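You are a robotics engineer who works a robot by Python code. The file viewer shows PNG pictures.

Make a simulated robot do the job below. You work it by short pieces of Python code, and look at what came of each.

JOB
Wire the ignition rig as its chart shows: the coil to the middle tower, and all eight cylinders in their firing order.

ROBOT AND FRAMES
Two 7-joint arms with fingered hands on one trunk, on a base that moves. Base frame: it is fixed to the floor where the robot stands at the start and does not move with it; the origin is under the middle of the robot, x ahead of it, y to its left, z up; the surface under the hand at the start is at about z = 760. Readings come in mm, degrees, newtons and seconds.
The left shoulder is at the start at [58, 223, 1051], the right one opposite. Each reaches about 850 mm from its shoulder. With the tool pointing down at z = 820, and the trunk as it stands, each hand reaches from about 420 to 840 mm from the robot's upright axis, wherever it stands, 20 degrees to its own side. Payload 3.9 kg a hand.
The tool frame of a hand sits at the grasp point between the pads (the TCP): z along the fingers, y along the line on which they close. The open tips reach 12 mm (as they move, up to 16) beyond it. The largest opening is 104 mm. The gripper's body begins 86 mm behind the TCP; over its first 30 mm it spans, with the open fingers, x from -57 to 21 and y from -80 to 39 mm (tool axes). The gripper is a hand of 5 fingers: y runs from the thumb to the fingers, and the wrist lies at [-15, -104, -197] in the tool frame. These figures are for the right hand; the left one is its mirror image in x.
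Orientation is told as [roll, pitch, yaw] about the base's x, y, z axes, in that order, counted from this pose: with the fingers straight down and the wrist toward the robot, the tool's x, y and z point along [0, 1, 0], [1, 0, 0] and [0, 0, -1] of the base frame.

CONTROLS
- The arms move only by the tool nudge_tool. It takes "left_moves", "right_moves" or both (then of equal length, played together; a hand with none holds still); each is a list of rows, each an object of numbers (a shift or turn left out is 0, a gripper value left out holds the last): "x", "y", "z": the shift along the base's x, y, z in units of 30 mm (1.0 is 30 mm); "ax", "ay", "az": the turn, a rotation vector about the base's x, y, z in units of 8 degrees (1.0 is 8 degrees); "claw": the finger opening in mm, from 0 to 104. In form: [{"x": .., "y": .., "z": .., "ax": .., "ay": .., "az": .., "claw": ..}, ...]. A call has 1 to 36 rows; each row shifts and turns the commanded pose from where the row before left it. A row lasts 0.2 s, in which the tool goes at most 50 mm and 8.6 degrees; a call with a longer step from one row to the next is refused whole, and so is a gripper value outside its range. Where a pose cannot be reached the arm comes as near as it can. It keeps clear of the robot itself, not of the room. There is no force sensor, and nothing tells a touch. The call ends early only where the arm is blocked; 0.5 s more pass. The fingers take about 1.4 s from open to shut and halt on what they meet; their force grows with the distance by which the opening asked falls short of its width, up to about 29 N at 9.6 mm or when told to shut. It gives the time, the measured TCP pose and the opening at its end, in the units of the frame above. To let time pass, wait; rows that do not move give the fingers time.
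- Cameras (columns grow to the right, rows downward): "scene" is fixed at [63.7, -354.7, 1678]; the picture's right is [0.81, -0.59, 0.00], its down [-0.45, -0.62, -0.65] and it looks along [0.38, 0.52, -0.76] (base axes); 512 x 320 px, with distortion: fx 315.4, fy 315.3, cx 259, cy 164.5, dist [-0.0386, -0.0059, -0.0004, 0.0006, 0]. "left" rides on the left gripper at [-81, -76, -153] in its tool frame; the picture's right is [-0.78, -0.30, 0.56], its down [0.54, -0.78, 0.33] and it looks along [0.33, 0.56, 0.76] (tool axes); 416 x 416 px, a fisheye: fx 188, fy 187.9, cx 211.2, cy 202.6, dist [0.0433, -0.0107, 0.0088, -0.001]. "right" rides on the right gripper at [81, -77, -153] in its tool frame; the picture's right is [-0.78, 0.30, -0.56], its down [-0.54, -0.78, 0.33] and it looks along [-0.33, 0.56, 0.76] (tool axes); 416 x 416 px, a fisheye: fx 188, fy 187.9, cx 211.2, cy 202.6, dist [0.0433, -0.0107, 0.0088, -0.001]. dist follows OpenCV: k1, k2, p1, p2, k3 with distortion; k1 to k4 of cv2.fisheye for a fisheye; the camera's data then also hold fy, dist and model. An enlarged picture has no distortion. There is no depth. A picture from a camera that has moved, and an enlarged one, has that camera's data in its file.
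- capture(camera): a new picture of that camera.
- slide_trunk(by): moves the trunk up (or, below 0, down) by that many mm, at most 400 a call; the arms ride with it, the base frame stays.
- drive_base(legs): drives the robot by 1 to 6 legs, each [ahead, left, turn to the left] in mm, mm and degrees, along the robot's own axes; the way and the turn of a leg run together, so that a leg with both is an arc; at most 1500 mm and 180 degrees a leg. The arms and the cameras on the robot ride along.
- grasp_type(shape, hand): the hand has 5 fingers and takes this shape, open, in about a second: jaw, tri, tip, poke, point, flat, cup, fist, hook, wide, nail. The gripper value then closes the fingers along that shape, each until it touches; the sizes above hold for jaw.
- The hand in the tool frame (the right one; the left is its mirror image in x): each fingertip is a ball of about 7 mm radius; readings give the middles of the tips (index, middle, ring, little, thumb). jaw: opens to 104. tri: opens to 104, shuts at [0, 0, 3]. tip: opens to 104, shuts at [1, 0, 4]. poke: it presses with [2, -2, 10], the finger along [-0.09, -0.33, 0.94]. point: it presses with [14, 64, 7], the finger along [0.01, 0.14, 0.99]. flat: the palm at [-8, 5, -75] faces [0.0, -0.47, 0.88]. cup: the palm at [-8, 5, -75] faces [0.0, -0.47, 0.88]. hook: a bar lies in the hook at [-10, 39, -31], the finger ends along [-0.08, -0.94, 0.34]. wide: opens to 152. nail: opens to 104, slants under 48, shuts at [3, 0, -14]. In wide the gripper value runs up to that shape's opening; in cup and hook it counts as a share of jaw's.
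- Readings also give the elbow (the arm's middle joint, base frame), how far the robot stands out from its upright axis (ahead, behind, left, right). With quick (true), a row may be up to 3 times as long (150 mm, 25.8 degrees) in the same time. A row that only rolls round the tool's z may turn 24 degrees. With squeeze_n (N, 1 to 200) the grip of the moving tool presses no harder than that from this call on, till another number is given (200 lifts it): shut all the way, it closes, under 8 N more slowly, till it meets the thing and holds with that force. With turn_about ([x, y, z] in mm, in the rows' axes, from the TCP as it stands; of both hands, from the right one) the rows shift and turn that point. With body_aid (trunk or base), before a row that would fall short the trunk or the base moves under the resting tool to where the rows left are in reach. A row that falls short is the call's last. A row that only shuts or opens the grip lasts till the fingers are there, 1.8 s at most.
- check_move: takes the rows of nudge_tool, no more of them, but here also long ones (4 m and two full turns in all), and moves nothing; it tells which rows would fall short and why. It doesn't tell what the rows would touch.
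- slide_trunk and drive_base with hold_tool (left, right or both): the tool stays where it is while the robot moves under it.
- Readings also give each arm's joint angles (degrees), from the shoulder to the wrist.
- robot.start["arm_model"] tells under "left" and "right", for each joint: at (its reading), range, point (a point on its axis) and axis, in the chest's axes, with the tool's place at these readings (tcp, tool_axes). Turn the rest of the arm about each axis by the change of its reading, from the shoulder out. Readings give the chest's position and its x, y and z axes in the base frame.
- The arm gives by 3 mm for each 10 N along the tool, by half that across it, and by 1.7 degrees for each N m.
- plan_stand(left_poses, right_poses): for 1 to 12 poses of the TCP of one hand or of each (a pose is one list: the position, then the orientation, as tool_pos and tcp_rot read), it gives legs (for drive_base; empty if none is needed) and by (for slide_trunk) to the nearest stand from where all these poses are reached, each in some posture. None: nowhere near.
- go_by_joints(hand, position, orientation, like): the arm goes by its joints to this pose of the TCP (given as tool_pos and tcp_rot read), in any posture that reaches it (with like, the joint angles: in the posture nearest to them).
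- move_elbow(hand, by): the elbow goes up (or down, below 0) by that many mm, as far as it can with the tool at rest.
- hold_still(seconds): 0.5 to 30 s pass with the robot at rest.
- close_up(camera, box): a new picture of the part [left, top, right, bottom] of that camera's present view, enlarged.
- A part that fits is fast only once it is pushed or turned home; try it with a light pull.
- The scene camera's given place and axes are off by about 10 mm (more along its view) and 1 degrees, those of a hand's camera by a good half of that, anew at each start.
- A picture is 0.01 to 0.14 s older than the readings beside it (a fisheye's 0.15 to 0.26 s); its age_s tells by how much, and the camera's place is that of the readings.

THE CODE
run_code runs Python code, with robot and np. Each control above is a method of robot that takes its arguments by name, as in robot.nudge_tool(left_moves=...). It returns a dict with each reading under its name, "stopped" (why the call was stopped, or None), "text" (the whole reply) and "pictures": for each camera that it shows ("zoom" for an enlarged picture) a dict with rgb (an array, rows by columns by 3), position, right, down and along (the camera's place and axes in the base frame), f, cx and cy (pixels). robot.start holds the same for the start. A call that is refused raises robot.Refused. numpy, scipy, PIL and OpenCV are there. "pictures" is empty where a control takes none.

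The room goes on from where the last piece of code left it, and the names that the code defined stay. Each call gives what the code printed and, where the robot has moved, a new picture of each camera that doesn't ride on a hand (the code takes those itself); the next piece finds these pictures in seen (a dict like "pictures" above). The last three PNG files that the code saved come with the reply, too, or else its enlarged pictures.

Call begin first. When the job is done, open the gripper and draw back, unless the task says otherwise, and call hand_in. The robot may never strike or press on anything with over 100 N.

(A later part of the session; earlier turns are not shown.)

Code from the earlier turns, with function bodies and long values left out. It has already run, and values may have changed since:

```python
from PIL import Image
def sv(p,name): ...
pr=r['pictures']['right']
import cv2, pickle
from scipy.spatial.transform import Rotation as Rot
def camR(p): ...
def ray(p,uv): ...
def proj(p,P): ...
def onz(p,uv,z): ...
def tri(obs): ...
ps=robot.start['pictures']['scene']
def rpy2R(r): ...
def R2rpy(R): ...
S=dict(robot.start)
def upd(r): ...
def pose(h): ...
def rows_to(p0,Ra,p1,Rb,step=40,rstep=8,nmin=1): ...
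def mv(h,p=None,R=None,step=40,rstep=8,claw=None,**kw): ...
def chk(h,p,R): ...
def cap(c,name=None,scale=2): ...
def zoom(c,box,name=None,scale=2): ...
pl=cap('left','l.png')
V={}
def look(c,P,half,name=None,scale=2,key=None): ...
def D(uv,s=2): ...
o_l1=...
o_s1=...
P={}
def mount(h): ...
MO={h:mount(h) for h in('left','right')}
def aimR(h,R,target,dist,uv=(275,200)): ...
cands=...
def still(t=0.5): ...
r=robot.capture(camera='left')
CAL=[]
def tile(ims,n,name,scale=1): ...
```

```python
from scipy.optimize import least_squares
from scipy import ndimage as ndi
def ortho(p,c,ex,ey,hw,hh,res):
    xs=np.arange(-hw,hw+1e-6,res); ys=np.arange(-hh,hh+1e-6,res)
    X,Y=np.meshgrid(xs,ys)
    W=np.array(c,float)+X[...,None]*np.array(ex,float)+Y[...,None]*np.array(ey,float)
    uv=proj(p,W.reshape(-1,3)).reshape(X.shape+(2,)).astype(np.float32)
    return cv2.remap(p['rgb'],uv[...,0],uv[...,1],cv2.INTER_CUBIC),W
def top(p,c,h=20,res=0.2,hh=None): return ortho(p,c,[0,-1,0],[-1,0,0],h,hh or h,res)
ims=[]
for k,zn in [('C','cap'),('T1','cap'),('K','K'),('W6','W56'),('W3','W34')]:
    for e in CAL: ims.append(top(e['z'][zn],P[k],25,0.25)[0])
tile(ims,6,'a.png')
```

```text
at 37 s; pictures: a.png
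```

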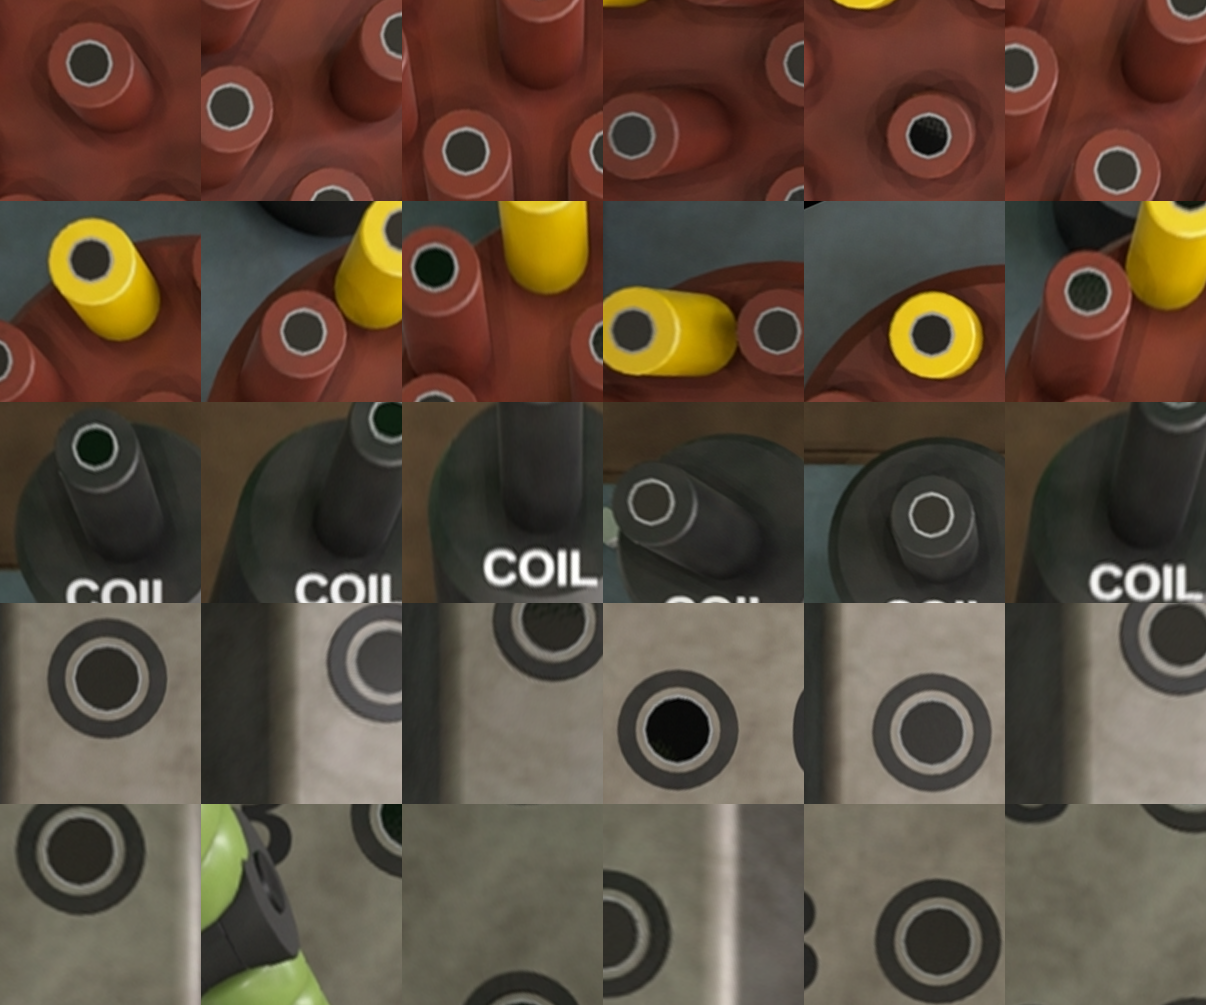

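```python
cc=[(184,182),(243,157),(177,141),(152,216),(197,233),(243,167)]
X,e=tri([(c['z']['cap'],uv) for c,uv in zip(CAL,cc)]); print(X,np.round(e,1))
ZT=X[2]
def ringT(res,kind):
    n=int((8 if kind=='T' else 17)/res); y,x=np.mgrid[-n:n+1,-n:n+1]*res; r=np.hypot(x,y)
    if kind=='T': t=np.where(r<4.6,0.,np.where(r<5.7,1.,0.25))
    else: t=np.where(r<7.3,0.,np.where(r<9.3,1.,np.where(r<14,0.1,1.)))
    return cv2.GaussianBlur(t.astype(np.float32),(0,0),0.3/res)
def findhole(p,c,kind,search=9,res=0.2):
    T=ringT(res,kind); hw=search+(T.shape[0]//2)*res
    im,W=top(p,c,hw,res)
    g=im[...,2].astype(np.float32)
    m=cv2.matchTemplate(g,T,cv2.TM_CCOEFF_NORMED)
    _,s,_,(j,i)=cv2.minMaxLoc(m)
    X=W[i+T.shape[0]//2,j+T.shape[1]//2]
    return X,s
P0={}
for k in P:
    if k[0]=='B': continue
    z={'T':ZT,'C':ZT,'K':ZT+15,'W':ZT-48}[k[0]]
    P0[k]=onz(V['l1'],D(o_l1[k]),z)[0]
zn=lambda k:'cap' if k[0] in 'TC' else 'K' if k=='K' else ['W12','W34','W56','W78'][(int(k[1])-1)//2]
OBS=[]
for k in P0:
    ob=[];sc=[]
    for i,e in enumerate(CAL):
        p=e['z'][zn(k)]; X,s=findhole(p,P0[k],'W' if k[0]=='W' else 'T',12)
        sc.append(round(s,2))
        if s>0.6: uv=proj(p,X)[0]; ob.append((p,uv)); OBS.append((k,i,p,uv))
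    X,er=tri(ob); print(k,X,np.round(er,1),sc); P0[k]=X
```

```text
[472.7 531.7 873.3] [0.7 0.5 1.3 0.9 0.7 1.5]
W1 [417.2 669.1 821.4] [0.7 0.6 1.1 0.5] [0.95, 0.59, 0.94, 0.96, 0.79, 0.52]
W2 [480.5 670.3 819.8] [0.6 0.5 1.6 0.7 0.4 1.6] [0.94, 0.94, 0.95, 0.93, 0.95, 0.93]
W3 [543.9 670.3 819.6] [0.7 0.7 1.7 0.6 0.4 1.5] [0.95, 0.94, 0.94, 0.9, 0.96, 0.93]
W4 [607.  670.1 819.6] [0.8 0.5 1.8 0.7 0.7 1.5] [0.93, 0.93, 0.94, 0.85, 0.93, 0.93]
W5 [416.9 393.4 819. ] [0.8 0.4 1.4 1.4 1.  1.3] [0.94, 0.84, 0.95, 0.93, 0.96, 0.96]
W6 [480.2 393.3 818.8] [0.8 0.5 1.4 1.4 1.1 1.4] [0.94, 0.95, 0.95, 0.92, 0.95, 0.96]
W7 [543.5 393.2 818.6] [0.8 0.3 1.3 1.4 1.  1.5] [0.94, 0.93, 0.93, 0.92, 0.94, 0.93]
W8 [606.8 393.2 818.5] [1.  0.4 1.4 1.4 1.1 1.4] [0.92, 0.94, 0.93, 0.92, 0.95, 0.93]
Traceback (most recent call last):
  File "code13", line 31, in <module>
    X,er=tri(ob); print(k,X,np.round(er,1),sc); P0[k]=X
         ~~~^^^^
  File "code4", line 38, in tri
    X=np.linalg.solve(A,b)
numpy.linalg.LinAlgError: Singular matrix
at 37 s; pictures: none, as the robot has not moved
```

```python
OBS=[]
for dz in (0,10,20,30):
    c=onz(V['l1'],D(o_l1['K']),ZT+dz)[0]
    print(dz,c,[round(findhole(e['z']['K'],c,'T',14)[1],2) for e in CAL])
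P0['K']=onz(V['l1'],D(o_l1['K']),ZT+10)[0]
for k in P0:
    ob=[];sc=[]
    for i,e in enumerate(CAL):
        p=e['z'][zn(k)]; X,s=findhole(p,P0[k],'W' if k[0]=='W' else 'T',12)
        sc.append(round(s,2))
        if s>(0.8 if k[0]=='W' else 0.5): uv=proj(p,X)[0]; ob.append((p,uv)); OBS.append((k,i,p,uv))
    if len(ob)>1:
        X,er=tri(ob); print(k,X,np.round(er,1),sc); P0[k]=X
```

```text
0 [616.1 537.9 873.3] [0.74, 0.73, 0.78, 0.61, 0.62, 0.73]
10 [610.5 537.1 883.3] [0.56, 0.54, 0.58, 0.29, 0.43, 0.55]
20 [604.8 536.3 893.3] [0.42, 0.27, 0.22, 0.22, 0.3, 0.25]
30 [599.2 535.6 903.3] [0.35, 0.25, 0.22, 0.23, 0.24, 0.24]
W1 [417.3 668.9 821.4] [0.8 0.5 1. ] [0.96, 0.59, 0.95, 0.96, 0.8, 0.53]
W2 [480.5 670.3 819.7] [0.6 0.5 1.7 0.9 0.4 1.5] [0.95, 0.95, 0.96, 0.96, 0.96, 0.95]
W3 [543.9 670.2 819.5] [0.6 0.5 1.7 0.8 0.5 1.4] [0.96, 0.95, 0.95, 0.96, 0.97, 0.95]
W4 [607.3 670.1 819.3] [0.8 0.5 1.8 1.  0.7 1.5] [0.95, 0.95, 0.95, 0.95, 0.95, 0.95]
W5 [416.9 393.3 819. ] [0.8 0.5 1.4 1.4 1.1 1.3] [0.96, 0.85, 0.97, 0.95, 0.97, 0.97]
W6 [480.3 393.3 818.8] [0.8 0.4 1.4 1.4 1.  1.4] [0.96, 0.96, 0.97, 0.93, 0.97, 0.97]
W7 [543.6 393.1 818.4] [0.8 0.3 1.3 1.3 1.1 1.4] [0.96, 0.95, 0.95, 0.94, 0.96, 0.95]
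W8 [606.9 393.1 818.4] [0.9 0.3 1.4 1.4 1.1 1.5] [0.94, 0.96, 0.95, 0.94, 0.96, 0.95]
K [610.1 531.4 874.9] [0.3 1.  1.1] [0.56, 0.54, 0.57, 0.19, 0.43, 0.23]
T1 [511.1 547.5 873.5] [0.6 0.4 1.6 0.9 0.6 1.5] [0.67, 0.7, 0.81, 0.6, 0.66, 0.79]
T2 [510.9 515.6 873.4] [0.8 0.3 1.6 1.  0.7 1.4] [0.63, 0.66, 0.75, 0.6, 0.68, 0.74]
T3 [488.4 493.1 873.5] [0.7 0.4 1.5 1.  0.6 1.5] [0.63, 0.7, 0.74, 0.58, 0.65, 0.7]
T4 [456.6 493.1 873.6] [0.8 0.4 1.5 0.9 0.6 1.4] [0.64, 0.67, 0.63, 0.61, 0.63, 0.66]
T5 [434.1 515.7 873.7] [0.6 0.4 1.4 0.9 0.5 1.4] [0.68, 0.67, 0.64, 0.56, 0.76, 0.64]
T6 [434.2 547.5 873.8] [0.6 0.4 1.5 0.8 0.5 1.3] [0.7, 0.68, 0.66, 0.59, 0.65, 0.65]
T7 [456.7 570.  873.9] [0.6 0.5 1.5 0.8 0.4 1.5] [0.69, 0.65, 0.66, 0.57, 0.78, 0.64]
T8 [488.6 569.9 873.8] [0.6 0.5 1.6 0.8 0.5 1.5] [0.67, 0.63, 0.78, 0.61, 0.71, 0.7]
C [472.6 531.5 873.5] [0.6 0.4 1.5 0.9 0.6 1.5] [0.65, 0.66, 0.7, 0.56, 0.75, 0.65]
at 37 s; pictures: none, as the robot has not moved
```

```python
OBS=[]
for k in P0:
    for i,e in enumerate(CAL):
        p=e['z'][zn(k)]; X,s=findhole(p,P0[k],'W' if k[0]=='W' else 'T',4,0.1)
        if s>(0.85 if k[0]=='W' else 0.5): OBS.append((k,i,p,proj(p,X)[0]))
def pert(p,x):
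    q=dict(p); R=camR(p)
    q['position']=p['position']+R@x[:3]
    R2=R@Rot.from_rotvec(x[3:6],degrees=True).as_matrix()
    q['right'],q['down'],q['along']=R2.T
    return q
keys=list(P0)
def res(x):
    he=x[:6]; pv=x[6:6+6*len(CAL)].reshape(-1,6); X=x[6+6*len(CAL):].reshape(-1,3)
    r=[]
    for k,i,p,uv in OBS:
        q=pert(p,he+pv[i]); r+=list((proj(q,X[keys.index(k)])[0]-uv)/0.5)
    r+=list(he/np.array([5,5,5,.6,.6,.6])); r+=list((pv/np.array([.8,.8,.8,.15,.15,.15])).ravel())
    return np.array(r)
x0=np.r_[np.zeros(6+6*len(CAL)),np.array([P0[k] for k in keys]).ravel()]
sol=least_squares(res,x0,loss='soft_l1')
np.set_printoptions(precision=2)
print(len(OBS),sol.x[:6],np.sqrt(np.mean(sol.fun[:2*len(OBS)]**2))*.5)
print(np.sqrt(np.diag(np.linalg.inv(sol.jac.T@sol.jac)))[[0,1,2,3,4,5,-3,-2,-1]])
print(sol.x[6:6+6*len(CAL)].reshape(-1,6))
P1={k:v for k,v in zip(keys,sol.x[6+6*len(CAL):].reshape(-1,3))}
for k in P1: print(k,P1[k])
np.set_printoptions(precision=1)
```

```text
105 [ 0.74  2.   -0.14  0.11  0.24 -0.13] 0.10728226111132314
[2.03 1.28 4.62 0.17 0.16 0.13 1.09 1.09 1.46]
[[ 0.25  0.24 -0.67  0.04  0.06  0.04]
 [-0.38 -0.36  0.35  0.05 -0.02  0.04]
 [-0.24  0.42 -0.27 -0.03  0.06 -0.07]
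 [-0.33 -0.29  0.15  0.01 -0.04 -0.08]
 [ 0.03 -0.22  0.36 -0.03 -0.01 -0.05]
 [ 0.99  0.28 -0.03 -0.02 -0.03  0.11]]
W1 [416.7  668.38 817.54]
W2 [480.17 668.32 817.48]
W3 [543.62 668.23 817.49]
W4 [607.05 668.08 817.6 ]
W5 [416.23 390.69 817.52]
W6 [479.77 390.6  817.54]
W7 [543.16 390.5  817.56]
W8 [606.64 390.46 817.61]
K [610.89 529.27 872.12]
T1 [510.5  545.36 872.12]
T2 [510.43 513.44 872.1 ]
T3 [487.85 490.95 872.1 ]
T4 [455.97 490.97 872.13]
T5 [433.46 513.56 872.09]
T6 [433.51 545.45 872.14]
T7 [456.09 567.96 872.12]
T8 [488.03 567.95 872.13]
C [471.95 529.44 872.13]
at 37 s; pictures: none, as the robot has not moved
```

```python
P=P1
HE={'left':sol.x[:6].copy(),'right':np.zeros(6),'scene':np.zeros(6)}
zs=[zoom('scene',b) for b in ([170,88,255,141],[200,120,285,173])]
def rs(x): return np.concatenate([(proj(pert(V['s1'],x),P[k])[0]-D(o_s1[k])) for k in P]+[x/np.array([10,10,15,1,1,1])*0.3])
s0=least_squares(rs,np.zeros(6)); print(s0.x,np.abs(s0.fun).max())
SO=[]
for z in zs:
    q=pert(z,s0.x)
    for k in P:
        uv=proj(q,P[k])[0]
        if 25<uv[0]<487 and 25<uv[1]<295:
            X,s=findhole(q,P[k],'W' if k[0]=='W' else 'T',4,0.1)
            if s>0.45: SO.append((k,z,proj(q,X)[0]))
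def rs(x): return np.concatenate([(proj(pert(z,x),P[k])[0]-uv)/0.2 for k,z,uv in SO]+[x/np.array([10,10,15,1,1,1])])
s1=least_squares(rs,s0.x,loss='soft_l1'); print(len(SO),s1.x,np.sqrt(np.mean(s1.fun**2))*0.2)
HE['scene']=s1.x
def fix(p,c): return pert(p,HE[c])
def cap(c,name=None,scale=2):
    p=fix(robot.capture(camera=c)['pictures'][c],c); p['cam']=c
    if name: Image.fromarray(cv2.resize(p['rgb'],None,fx=scale,fy=scale,interpolation=cv2.INTER_CUBIC)).save(name)
    return p
def zoom(c,box,name=None,scale=2):
    p=fix(robot.close_up(camera=c,box=[int(round(b)) for b in box])['pictures']['zoom'],c); p['cam']=c
    if name: Image.fromarray(cv2.resize(p['rgb'],None,fx=scale,fy=scale,interpolation=cv2.INTER_CUBIC)).save(name)
    return p
def look(c,Pt,half,name=None,scale=2,key=None):
    p=cap(c); uv=proj(p,Pt)[0]
    H,W=p['rgb'].shape[:2]; hu=half*W/H
    u=np.clip(uv[0],hu,W-hu); v=np.clip(uv[1],half,H-half)
    z=zoom(c,[u-hu,v-half,u+hu,v+half],name,scale)
    if key: V[key]=z
    return z
# commanded-pose tracking
def campose(h):
    p=robot.capture(camera=h)['pictures'][h]
    c,Rc=MO[h]; R=camR(p)@Rc.T
    R=Rot.from_matrix(R).as_matrix()
    return p['position']-R@c,R
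MO={'left':(np.array([-80.6,-76.4,-153.4]),MO['left'][1]),'right':(np.array([80.8,-76.4,-153.3]),MO['right'][1])}
Rl=np.mean([e['tool'][1].T@camR(e['raw']) for e in CAL],0); Rl=Rot.from_matrix(Rl).as_matrix()
print(np.round(Rl,4).tolist(),np.round(MO['right'][1],4).tolist())
M=np.diag([-1,1,1.]); MO['left']=(MO['left'][0],Rl); MO['right']=(MO['right'][0],M@Rl@M)
CMD={h:campose(h) for h in('left','right')}
print(CMD['left'][0],pose('left')[0],CMD['right'][0],pose('right')[0])
```

```text
[ -3.3 -14.9   6.5   0.2   0.1   0.4] 0.57837050862355
18 [ -0.8 -12.6  10.3   0.3  -0.1   0.5] 0.10224498732658847
[[-0.7758, 0.5357, 0.3334], [-0.2971, -0.7763, 0.556], [0.5567, 0.3323, 0.7613]] [[-0.7756, -0.5347, -0.3355], [0.2958, -0.7773, 0.5552], [-0.5577, 0.3314, 0.761]]
[322.9 644.6 961.5] [322.4 644.6 961.6] [ 607.5 -156.5 1050.7] [ 607.9 -155.7 1050.4]
at 37 s; pictures: 156_zoom.png, 157_zoom.png
```

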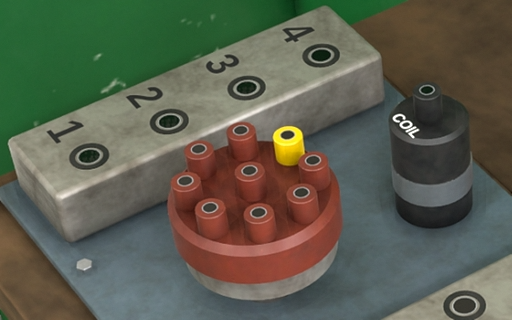

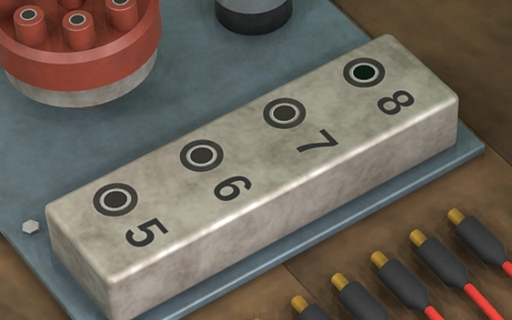

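```python
def sync(h): CMD[h]=campose(h)
def applyrows(h,rows):
    p,R=CMD[h]
    for w in rows:
        p=p+30*np.array([w.get(k,0) for k in 'xyz']); R=Rot.from_rotvec(8*np.array([w.get(k,0) for k in('ax','ay','az')]),degrees=True).as_matrix()@R
    CMD[h]=(p,R)
def play(h,rows,**kw):
    for i in range(0,len(rows),36):
        r=upd(robot.nudge_tool(**{h+'_moves':rows[i:i+36]},**kw))
        applyrows(h,rows[i:i+36])
        p,R=pose(h); e=np.linalg.norm(p-CMD[h][0]); a=np.degrees(Rot.from_matrix(R@CMD[h][1].T).magnitude())
        if r.get('stopped') or 'short' in r['text'] or e>9 or a>4:
            print('!! off',round(e,1),round(a,1),[l for l in r['text'].split('\n') if 'short' in l or 'stop' in l or 'block' in l]); sync(h); return False
    return True
def rep(h):
    p,R=pose(h); print(h,'cmd',CMD[h][0],R2rpy(CMD[h][1]),'meas-cmd',p-CMD[h][0],Rot.from_matrix(R@CMD[h][1].T).as_rotvec(degrees=True),'open',S[h+'_opening'],'J',np.array(S[h+'_joint angles']))
def mv(h,p=None,R=None,step=40,rstep=8,claw=None,q=False,**kw):
    p0,Ra=CMD[h]
    if p is None:p=p0
    if R is None:R=Ra
    rows=rows_to(p0,Ra,p,R,step,rstep)
    if claw is not None: rows[0]['claw']=claw
    ok=play(h,rows,**kw)
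    if not q: rep(h)
    return ok
def rel(h,d,**kw): return mv(h,CMD[h][0]+np.array(d,float),**kw)
def grip(h,c,**kw):
    play(h,[dict(claw=c)],**kw); print(h,'open',S[h+'_opening'],[S[h+'_fingertips'][i] for i in (0,1,4)])
def chk(h,*poses):
    p0,Ra=CMD[h]; rows=[]
    for p,R in poses:
        rows+=rows_to(p0,Ra,p,R,80,15); p0,Ra=np.array(p,float),R
    return robot.check_move(**{h+'_moves':rows})['text'].split('\n')[0]
LV=[]
for rp,d in [([0,10,20],340),([0,-10,10],330)]:
    R=rpy2R(rp); p=aimR('left',R,[450,265,770],d,(285,215))
    print(p,chk('left',(p,R)))
```

```text
[415.1 321.  939.5] every row is in reach
[374.  317.6 916.1] left hand would fall short: row 5 (row 5: joint 4 at its end (1 is at the shoulder); short by 61.0 mm and 7.0 degrees; the last pose is in reach with the trunk moved by 100.0 mm; with body_aid the robot looks for a place from which the rows are in reach)
at 37 s; pictures: scene
```

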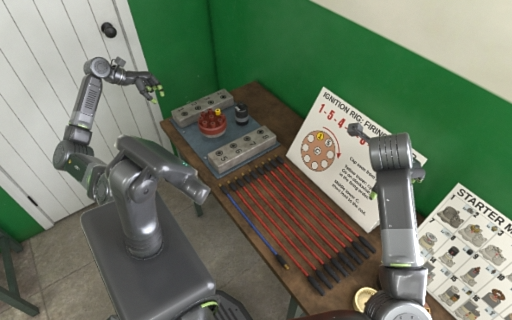

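```python
mv('left',[400,560,1000],rpy2R([-10,5,25]))
R=rpy2R([0,10,20]); mv('left',[415,321,945],R); still()
a=look('left',[400,265,770],36,key='p1a'); b=look('left',[520,265,770],36,key='p1b'); V['p1']=cap('left')
mv('left',[470,400,945],rpy2R([-20,5,20])); still()
c=look('left',[400,265,770],36,key='p2a'); d=look('left',[520,265,770],36,key='p2b'); V['p2']=cap('left')
tile([x['rgb'] for x in(a,b,V['p1'],c,d,V['p2'])],3,'a.png')
def grid(p,c,hw,hh,res=0.25,st=10,name=None):
    """top view: image right = -y, image down = -x, labelled with world coords"""
    im,W=ortho(p,c,[0,-1,0],[-1,0,0],hw,hh,res); im=np.ascontiguousarray(im)
    for y in np.arange(np.ceil((c[1]-hw)/st)*st,c[1]+hw,st):
        u=int(round((c[1]+hw-y)/res)); cv2.line(im,(u,0),(u,8),(0,255,255),1); cv2.line(im,(u,im.shape[0]-8),(u,im.shape[0]),(0,255,255),1)
        if int(y)%(2*st)==0: cv2.putText(im,str(int(y)),(u-12,20),0,0.38,(0,255,255),1,cv2.LINE_AA)
        for x in np.arange(np.ceil((c[0]-hh)/st)*st,c[0]+hh,st): cv2.circle(im,(u,int(round((c[0]+hh-x)/res))),1,(0,255,255),-1)
    for x in np.arange(np.ceil((c[0]-hh)/st)*st,c[0]+hh,st):
        v=int(round((c[0]+hh-x)/res))
        if int(x)%(2*st)==0: cv2.putText(im,str(int(x)),(2,v+4),0,0.38,(0,255,255),1,cv2.LINE_AA)
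    if name: Image.fromarray(im).save(name)
    return im
tile([grid(a,[400,255,769],60,65,0.2),grid(c,[400,255,769],60,65,0.2)],2,'b.png')
```

```text
left cmd [ 400.  560. 1000.] [-10.   5.  25.] meas-cmd [-1.4  0.4 -1.1] [ 0.2  0.1 -0.3] open 27.5 J [138.6  97.1 -95.6  98.   83.6 -90.5  27.5]
left cmd [415. 321. 945.] [ 0. 10. 20.] meas-cmd [-0.9  1.7 -2.8] [ 0.1  0.1 -0.4] open 27.5 J [ 130.6   75.8 -102.9  127.1   81.   -90.1   69.4]
left cmd [470. 400. 945.] [-20.   5.  20.] meas-cmd [-1.   3.2 -0.9] [-0.1 -0.  -0.1] open 27.5 J [ 125.3   89.  -101.3  112.5   85.3  -68.1   52.4]
at 42 s; pictures: scene, a.png, b.png
```

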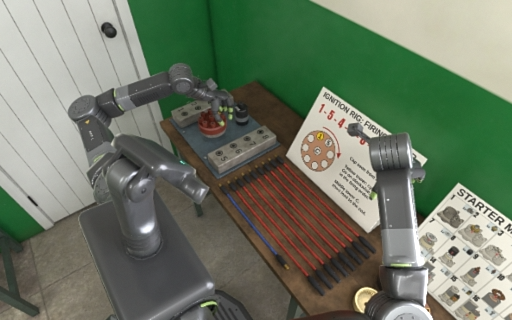

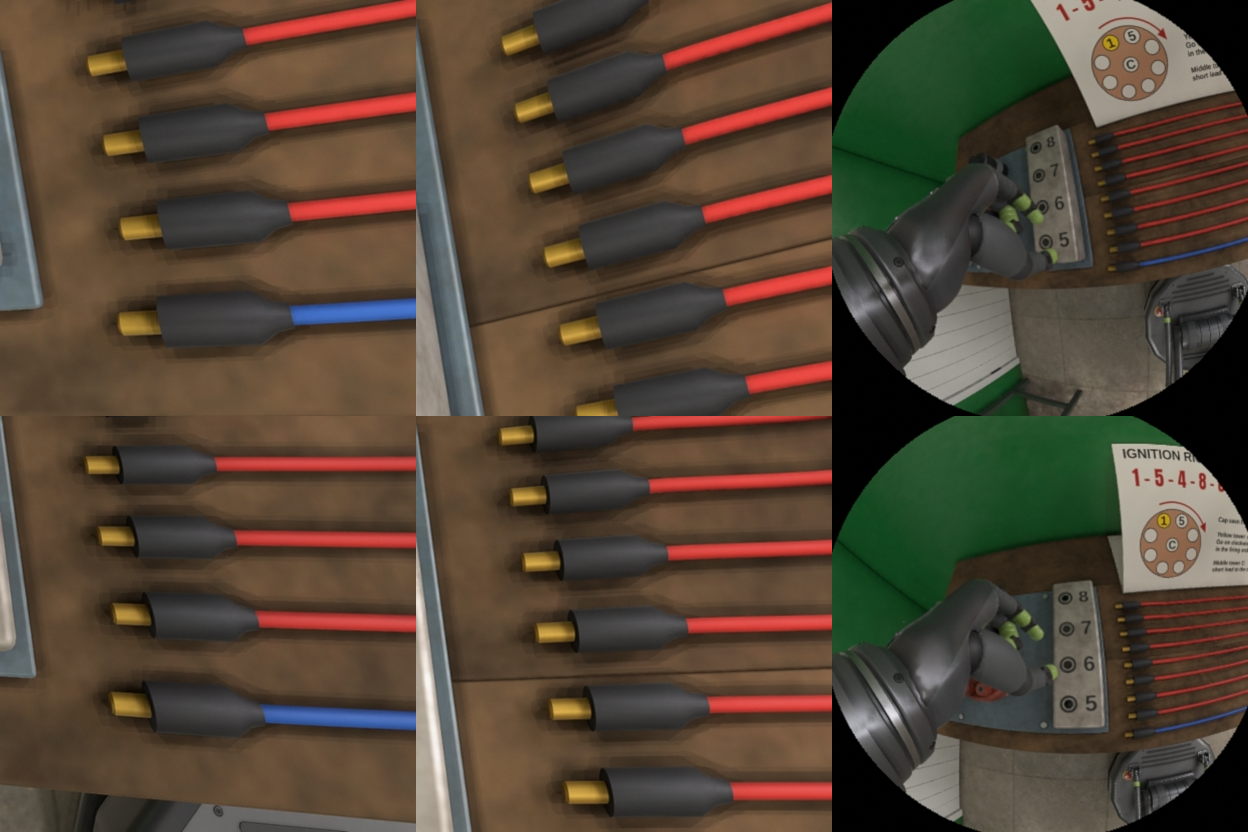

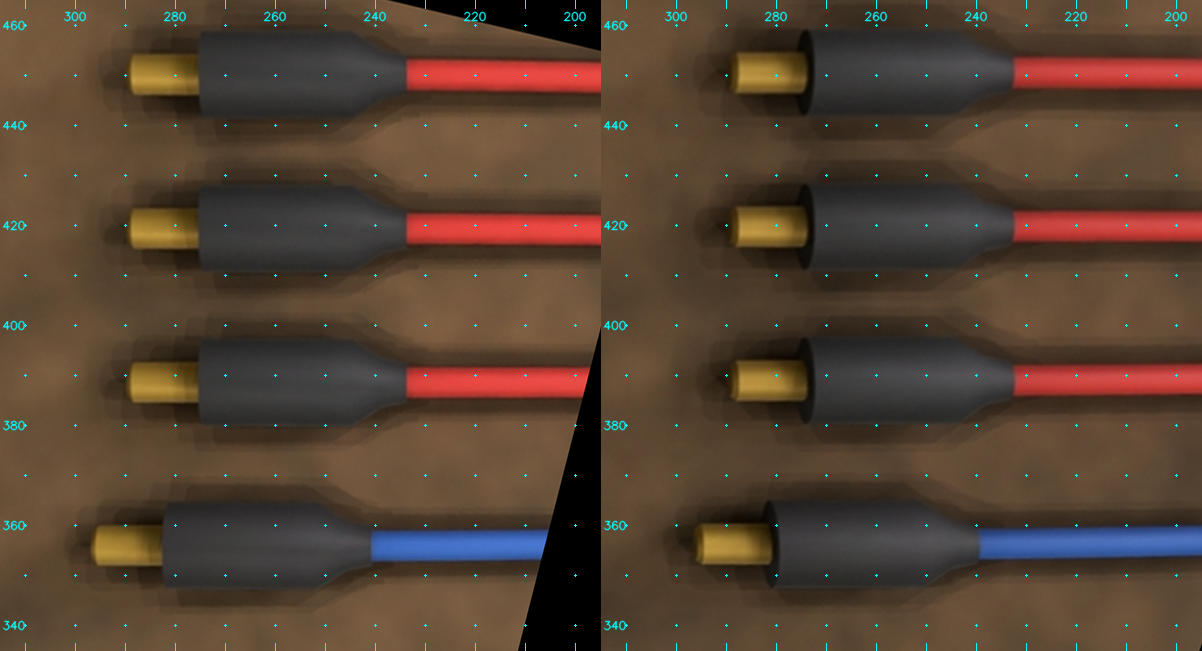

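```python
AM=robot.start['arm_model']
def _rot(a,t):
    K=np.array([[0,-a[2],a[1]],[a[2],0,-a[0]],[-a[1],a[0],0]]); return np.eye(3)+np.sin(t)*K+(1-np.cos(t))*K@K
AX={h:np.array(AM[h]['axis'])/np.linalg.norm(AM[h]['axis'],axis=1)[:,None] for h in AM}
PT={h:np.array(AM[h]['point']) for h in AM}
TA={h:Rot.from_matrix(np.array(AM[h]['tool_axes']).T).as_matrix() for h in AM}
LIM={h:np.array(AM[h]['range']) for h in AM}
def fkc(h,q):
    R=np.eye(3);t=np.zeros(3);pts=[];axs=[]
    for i in range(7):
        pts.append(R@PT[h][i]+t); axs.append(R@AX[h][i])
        Ri=_rot(AX[h][i],np.radians(q[i]-AM[h]['at'][i]))
        t=R@(PT[h][i]-Ri@PT[h][i])+t; R=R@Ri
    return R@np.array(AM[h]['tcp'])+t,R@TA[h],np.array(pts),np.array(axs)
def chest(): return np.array(S['chest position']),np.array(S['chest axes']).T
def fk(h,q,ch=None):
    c,C=ch or chest(); p,R,pts,axs=fkc(h,q); return c+C@p,C@R,pts@C.T+c,axs@C.T
for h in('left','right'):
    p,R,pts,_=fk(h,S[h+'_joint angles']); print(p,CMD[h][0],R2rpy(R),pts[3],S[h+'_elbow'])
def ik(h,p,R,q0,ch=None,it=60,center=0.02):
    q=np.array(q0,float); lo,hi=LIM[h].T; mid=(lo+hi)/2
    for k in range(it):
        p1,R1,pts,axs=fk(h,q,ch)
        e=np.r_[(p-p1)/200,Rot.from_matrix(R@R1.T).as_rotvec()]
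        J=np.vstack([np.cross(axs,p1-pts).T/200,axs.T])
        Ji=J.T@np.linalg.inv(J@J.T+1e-3*np.eye(6))
        u=(q-mid)/((hi-lo)/2); g=-u**7*center*10*(k<it-8)
        dq=Ji@e+(np.eye(7)-Ji@J)@g
        dq*=min(1,0.4/max(np.abs(dq).max(),1e-9))
        q=np.clip(q+np.degrees(dq),lo,hi)
    p1,R1,pts,_=fk(h,q,ch)
    err=np.linalg.norm(p1-p)+200*Rot.from_matrix(R@R1.T).magnitude()
    return q,err,np.min(np.minimum(q-lo,hi-q)),pts
QL=[110,70,-60,100,75,-80,40]
def chat(bx,by,hd=0,dz=0):
    Rz=Rot.from_euler('z',hd,degrees=True).as_matrix(); C0=np.array(robot.start['chest axes']).T
    return np.array([bx,by,0])+Rz@np.array([21,0,1057+dz]),Rz@C0
for bx,by,dz in [(0,0,0),(-100,0,0),(-100,0,100),(0,0,100),(-100,150,50),(-100,-100,50),(-100,300,50)]:
    ch=chat(bx,by,0,dz); out=[]
    for p,rp in [([356,260,772],[45,0,0]),([480,255,772],[45,0,0]),([604,255,772],[45,0,0]),([472,530,895],[-45,0,0]),([472,530,895],[-45,0,45]),([472,530,895],[-45,0,90]),([472,530,895],[-45,0,135])]:
        q,e,m,pts=ik('left',np.array(p,float),rpy2R(rp),QL,ch); out.append('%4.0f'%m if e<2 else ' x%2.0f'%min(e,99))
    print(bx,by,dz,out)
```

```text
[465.9 401.8 946.4] [470. 400. 945.] [-19.9   4.7  19.9] [  78.7  550.6 1061.9] [77.6, 550.3, 1065.1]
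[ 605.3 -157.4 1053.2] [ 607.5 -156.5 1050.7] [-0.1  0.1  0. ] [ 342.6 -376.9 1093.2] [343.2, -375.5, 1089.3]
0 0 0 ['   3', '  11', '  21', '  20', '  38', '  20', ' x58']
-100 0 0 ['   9', '  19', '  34', '  32', '  55', '  34', ' x35']
-100 0 100 ['   9', '  23', '  36', '  18', '  59', '  27', '   8']
0 0 100 [' x36', '  11', '  27', '  22', '  43', '  10', '   0']
-100 150 50 ['  13', '  17', '  13', '  44', '  33', '  14', '   8']
-100 -100 50 ['  17', '  29', '  46', ' x99', '  44', '  37', '  12']
-100 300 50 ['   4', '   2', ' x99', '  46', '  23', ' x10', '   0']
at 42 s; pictures: none, as the robot has not moved
```

```python
mv('left',[470,380,1010],rpy2R([-20,5,20]),q=True)
def drive(legs,**kw):
    r=upd(robot.drive_base(legs=legs,**kw)); still(); sync('left'); sync('right'); print('base',S['robot x, y, heading'],CMD['left'][0],CMD['right'][0]); return r
drive([[-100,0,0]])
upd(robot.grasp_type(shape='tip',hand='right')); grip('right',30)
for rp,d in [([0,10,-20],330),([20,5,-20],350)]:
    R=rpy2R(rp); p=aimR('right',R,[450,-190,770],d,(135,215))
    print(p,chk('right',(p,R)))
```

```text
base [-98.5, 1.2, 0.2] [ 371.2  380.9 1008.8] [ 509.3 -155.6 1049.3]
right open 30.3 [[0.5, 21.7, 3.8], [-8.2, -3.6, -46.5], [0.1, -22.9, 3.1]]
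[ 417.4 -251.3  930.4] every row is in reach
[ 377.8 -295.4  914.5] every row is in reach
at 49 s; pictures: scene
```

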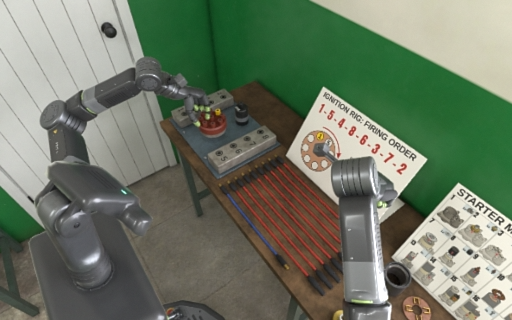

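```python
mv('right',[417,-251,940],rpy2R([0,10,-20])); still()
a=look('right',[410,-190,770],38,key='q1a'); b=look('right',[530,-190,770],36,key='q1b'); V['q1']=cap('right'); e=look('right',[360,-80,770],36,key='q1c')
mv('right',[420,-310,935],rpy2R([20,5,-20])); still()
c=look('right',[410,-190,770],38,key='q2a'); d=look('right',[530,-190,770],36,key='q2b'); V['q2']=cap('right'); f=look('right',[360,-80,770],36,key='q2c')
tile([grid(a,[420,-190,768],60,60,0.2),grid(c,[420,-190,768],60,60,0.2),grid(e,[370,-80,768],60,60,0.2),grid(f,[370,-80,768],60,60,0.2)],2,'b.png')
sz=zoom('scene',[200,140,400,310])
tile([grid(V['q1'],[500,0,765],330,220,1,20),grid(sz,[500,0,765],330,220,1,20)],1,'a.png',1.5)
```

```text
right cmd [ 417. -251.  940.] [  0.  10. -20.] meas-cmd [-1.2 -1.1  1.6] [-0.3  0.   0.2] open 30.3 J [  93.9   51.7  -64.3  108.7 -113.3  103.3 -111.4]
right cmd [ 420. -310.  935.] [ 20.   5. -20.] meas-cmd [-1.6 -2.2  1.9] [ 0.3 -0.   0.4] open 30.3 J [  82.    71.7  -55.9  112.8 -107.2   76.6 -113.7]
at 52 s; pictures: scene, b.png, a.png
```

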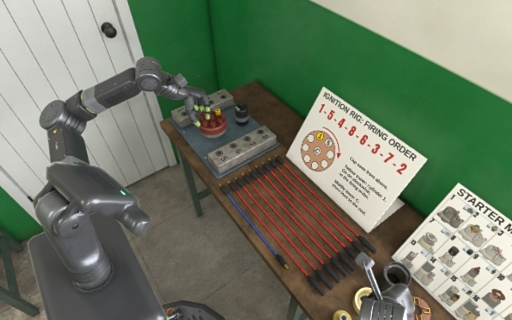

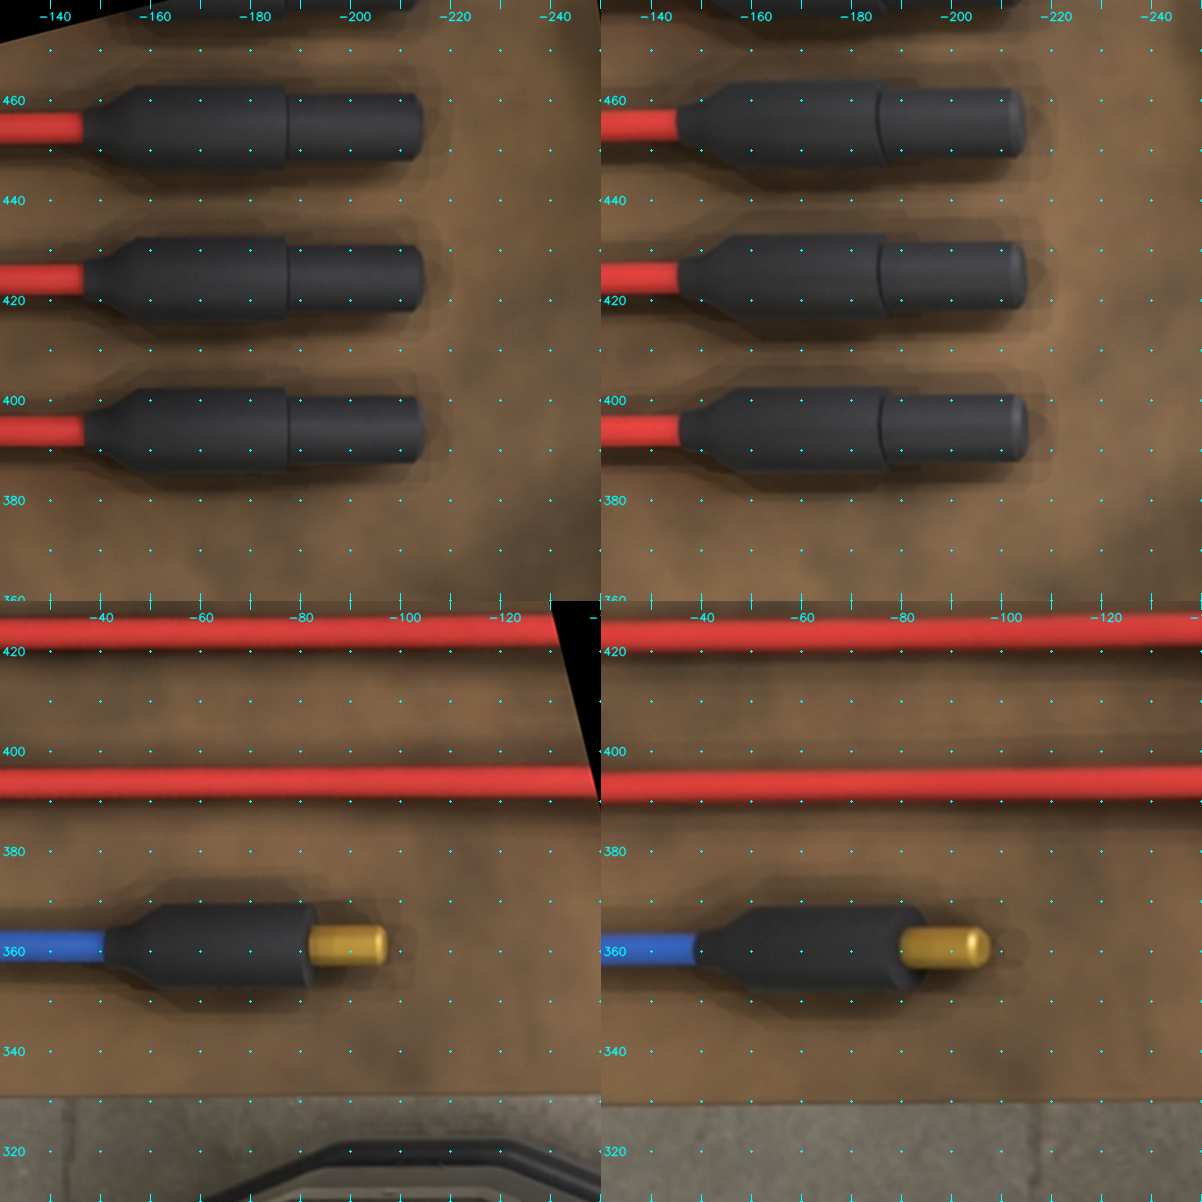

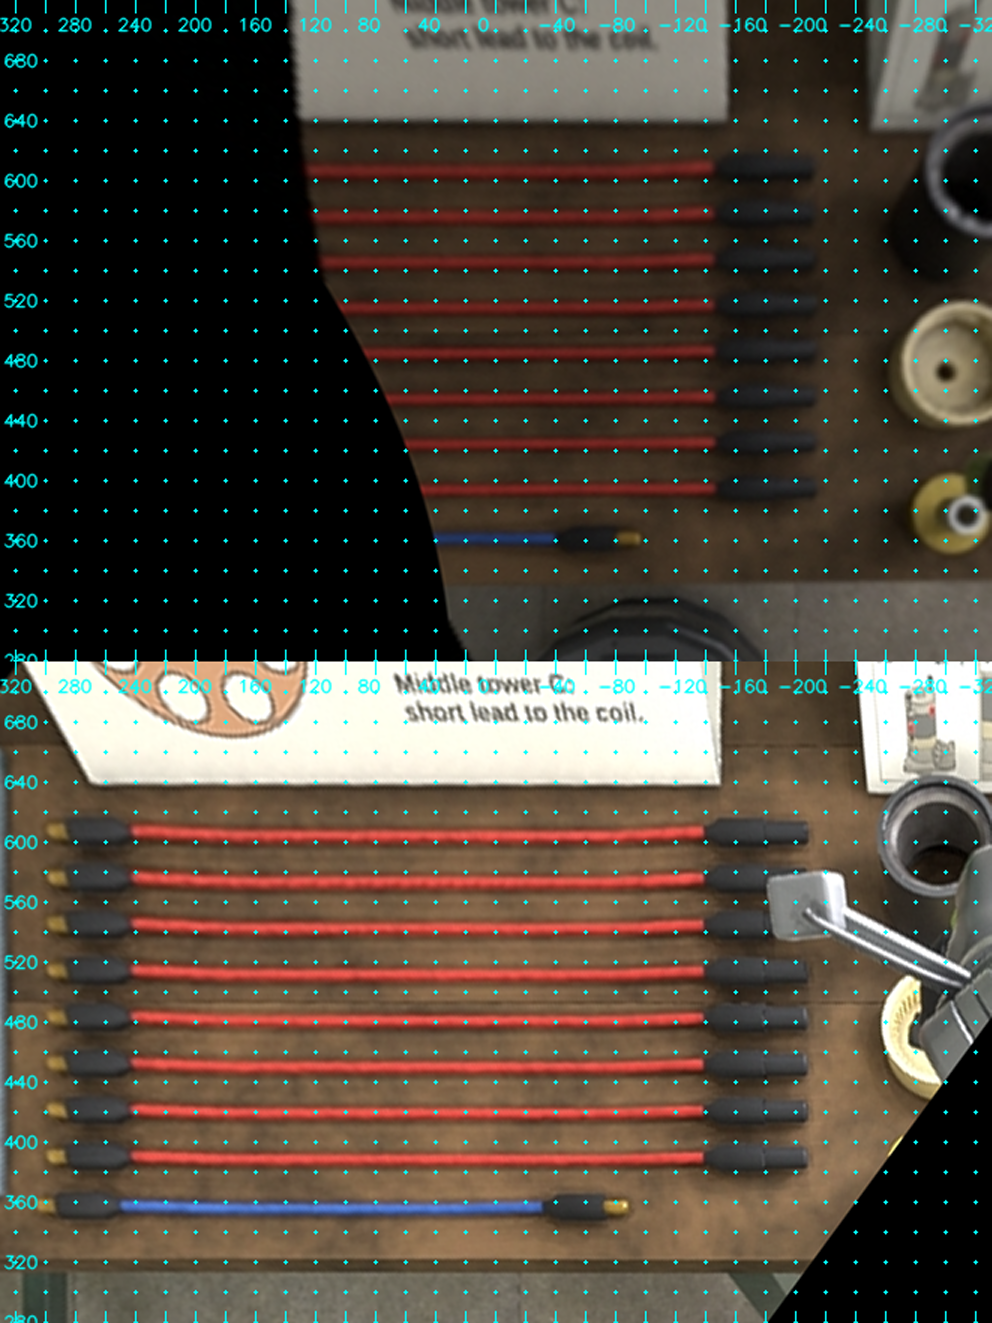

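```python
Rr=rpy2R([65,0,0]); pr_=np.array([470,-80,975])-Rr@MO['right'][0]
print(pr_,chk('right',([450,-200,980],rpy2R([30,0,0])),(pr_,Rr)))
print(chk('left',([480,300,950],rpy2R([-45,0,90]))))
mv('left',[480,300,950],rpy2R([-45,0,90]),claw=17)
mv('right',[450,-200,980],rpy2R([30,0,0]),q=True); mv('right',pr_,Rr); still()
z=look('right',[420,300,1000],75,key='h1'); cap('right','c.png')
def vgrid(p,c,ex,hw,hh,res=0.25,st=10):
    """vertical plane through c, image right = ex; labels relative to c"""
    im,W=ortho(p,c,ex,[0,0,-1],hw,hh,res); im=np.ascontiguousarray(im)
    for a in np.arange(-(hw//st)*st,hw+1,st):
        u=int(round((a+hw)/res))
        if a%(2*st)==0: cv2.putText(im,str(int(a)),(u-10,12),0,0.38,(0,255,255),1,cv2.LINE_AA)
        for b in np.arange(-(hh//st)*st,hh+1,st): cv2.circle(im,(u,int(round((hh-b)/res))),1,(0,255,255) if a and b else (255,0,255),-1)
    for b in np.arange(-(hh//st)*st,hh+1,st):
        if b%(2*st)==0: cv2.putText(im,str(int(b)),(2,int(round((hh-b)/res))+4),0,0.38,(0,255,255),1,cv2.LINE_AA)
    return im
Image.fromarray(vgrid(z,CMD['left'][0],[1,0,0],200,150,0.35)).save('a.png')
```

```text
[546.4  24.8 837. ] every row is in reach
every row is in reach
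left cmd [480. 300. 950.] [-45.   0.  90.] meas-cmd [-0.7 -0.3  0.9] [ 0.4  0.1 -0.2] open 17.7 J [ 110.2   49.3 -100.5  114.9   43.  -104.8  164.9]
right cmd [546.4  24.8 837. ] [65.  0.  0.] meas-cmd [ 0.1 -4.3  1.5] [-0.  -0.1  0. ] open 30.3 J [  63.4   27.2  -57.4   81.6 -108.8   27.9 -121.5]
at 60 s; pictures: scene, c.png, a.png
```

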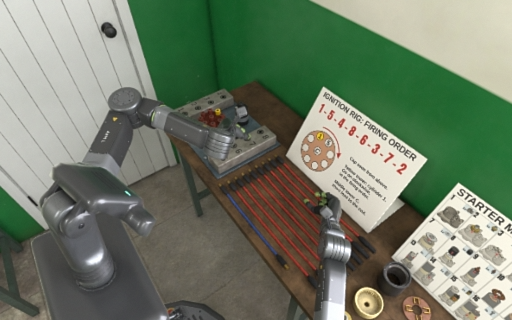

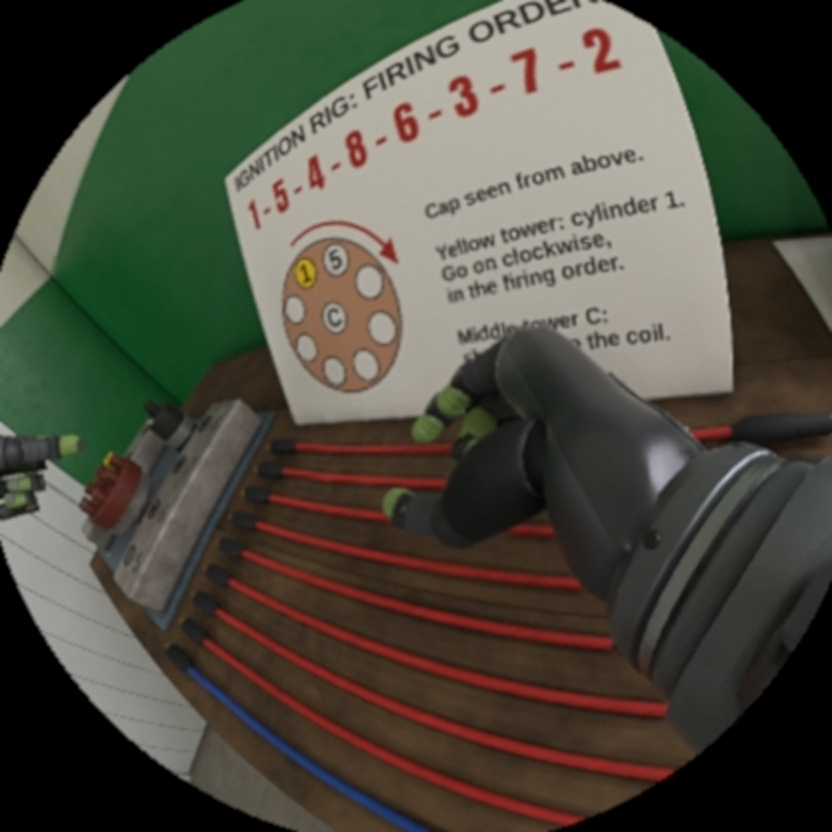

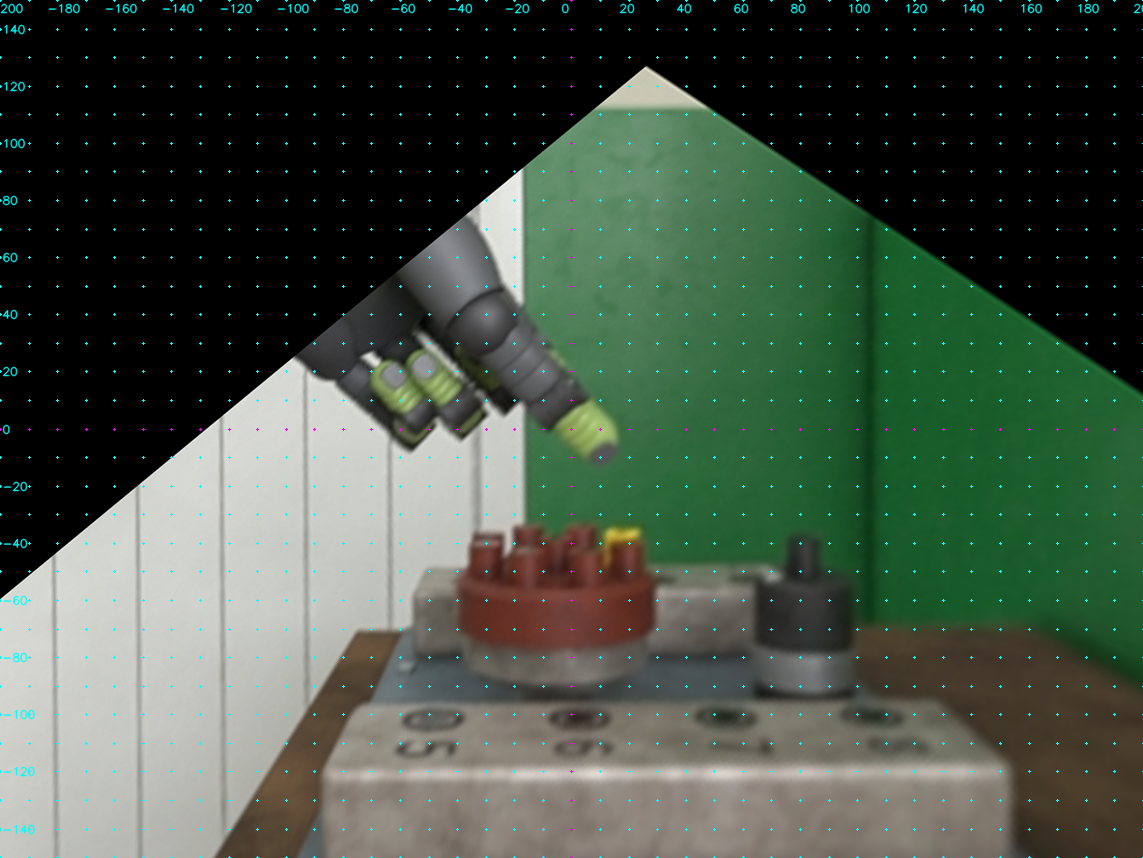

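```python
pl0=dict(pl); pl0.update(position=np.array([344.2,194.9,1186.4]),right=np.array([-0.2966,-0.7766,-0.5559]),down=np.array([-0.7771,0.5345,-0.332]),along=np.array([0.555,0.3335,-0.7621]))
psf=fix(ps,'scene')
print('chart top',tri([(psf,[324,86.5]),(fix(pl0,'left'),[170,93])]),tri([(psf,[427,160]),(fix(pl0,'left'),[307,3])]))
HS=np.array([[0,16,3,8.5],[0,-16,3,8.5],[44,15,-33,8],[28,15,-24,8],[44,30,-45,10],[0,35,-45,12],[0,-40,-45,14],[17,8,-78,36],[15,-22,-110,40],[15,-60,-140,42],[15,-104,-197,62],[-81,-76,-153,28]],float)
HN=['index','thumb','littleK','ringK','littleP','indexK','thumbK','palm','hand','flange','wrist','camera']
def sdbox(X,lo,hi):
    d=np.maximum(np.array(lo)-X,X-np.array(hi)); return np.linalg.norm(np.maximum(d,0),axis=1)+np.minimum(d.max(1),0)
def sdcyl(X,c,r,zt):
    d=np.c_[np.hypot(X[:,0]-c[0],X[:,1]-c[1])-r,X[:,2]-zt]; return np.linalg.norm(np.maximum(d,0),axis=1)+np.minimum(d.max(1),0)
CH=np.radians(17)
def sdf(X):
    Xc=(X-np.array([638,0,760]))@Rot.from_euler('y',CH).as_matrix()
    return {'table':sdbox(X,[323,-900,720],[830,725,760]),'bankR':sdbox(X,[384,343,750],[640,412,817.5]),'bankL':sdbox(X,[384,647,750],[640,716,817.5]),
      'cap':sdcyl(X,P['C'],55,872),'coil':sdcyl(X,P['K'],27,872),'chart':sdbox(Xc,[0,-152,0],[60,272,305]),'wall':np.minimum(815-X[:,0],1110-X[:,1]),'parts':sdbox(X,[340,-900,750],[800,-250,850])}
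def spheres(h,p,R):
    L=HS[:,:3]*([1,1,1] if h=='left' else [-1,1,1]); return p+L@R.T,HS[:,3]
def clear(h,p,R,other=True):
    X,r=spheres(h,np.array(p,float),R); out=[]
    for k,d in sdf(X).items():
        d=d-r; i=d.argmin(); out.append((round(d[i]),HN[i],k))
    if other:
        o='right' if h=='left' else 'left'; Y,s=spheres(o,*CMD[o]); d=np.linalg.norm(X[:,None]-Y[None],axis=2)-r[:,None]-s[None]
        i,j=np.unravel_index(d.argmin(),d.shape); out.append((round(d.min()),HN[i],'other '+HN[j]))
    return sorted(out)
def pathclear(h,p,R):
    p0,Ra=CMD[h]; rv=Rot.from_matrix(R@Ra.T).as_rotvec()
    return min(clear(h,p0+(np.array(p)-p0)*t,Rot.from_rotvec(rv*t).as_matrix()@Ra)[0] for t in np.linspace(0.1,1,10))
def go(h,p=None,R=None,minc=12,**kw):
    if p is None:p=CMD[h][0]
    if R is None:R=CMD[h][1]
    p=np.array(p,float); c=pathclear(h,p,R)
    if c[0]<minc: raise Exception('clearance %s'%(c,))
    t=chk(h,(p,R))
    if 'every row' not in t: raise Exception(t)
    ok=mv(h,p,R,**kw)
    if not ok: raise Exception('move ended short')
mv('right',[500,-60,950],rpy2R([50,0,0]),q=True); go('right',[420,-200,1000],rpy2R([20,0,0]))
go('left',[430,290,930],rpy2R([-10,0,30]),claw=28)
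Rp=rpy2R([45,0,0]); G=np.array([356.2,265.5,768.5])
print(clear('left',G-3.3*Rp[:,2],Rp)[:4])
go('left',G+[0,0,90],rpy2R([20,0,0])); go('left',G-3.3*Rp[:,2]+[0,0,35],Rp); still()
z=look('left',G+[0,0,15],40,'a.png',key='g1'); cap('left','b.png')
```

```text
chart top (array([ 785.6,  262. , 1028.1]), [0.6503373557469054, 0.6503373557468122]) (array([ 784.8, -151.2, 1023.7]), [0.13474584412103888, 0.13474584412121207])
right cmd [ 420. -200. 1000.] [20.  0.  0.] meas-cmd [-5.9 -1.6  2.8] [ 0.4 -0.  -0.2] open 30.3 J [  92.1   58.5  -54.1  114.  -101.8   81.9 -120.3]
left cmd [430. 290. 930.] [-10.   0.  30.] meas-cmd [ 0.8 -1.3 -0.7] [ 0.4 -0.  -0.4] open 28.3 J [ 118.8   63.3 -100.9  116.5   64.5  -79.1   88.3]
[(0, 'index', 'table'), (66, 'littleK', 'bankR'), (214, 'littleK', 'cap'), (238, 'indexK', 'chart')]
left cmd [356.2 265.5 858.5] [20.  0. -0.] meas-cmd [ 2.6 -1.9  1.5] [ 0.1 -0.1 -0.2] open 28.3 J [ 116.7   57.2 -110.9  131.8   51.7  -86.6   71.2]
left cmd [356.2 263.2 805.8] [45. -0. -0.] meas-cmd [ 0.8 -1.   1.6] [ 0.1 -0.2 -0.1] open 28.3 J [ 109.4   36.8 -121.4  126.8   41.7 -105.8   77.6]
at 69 s; pictures: scene, a.png, b.png
```

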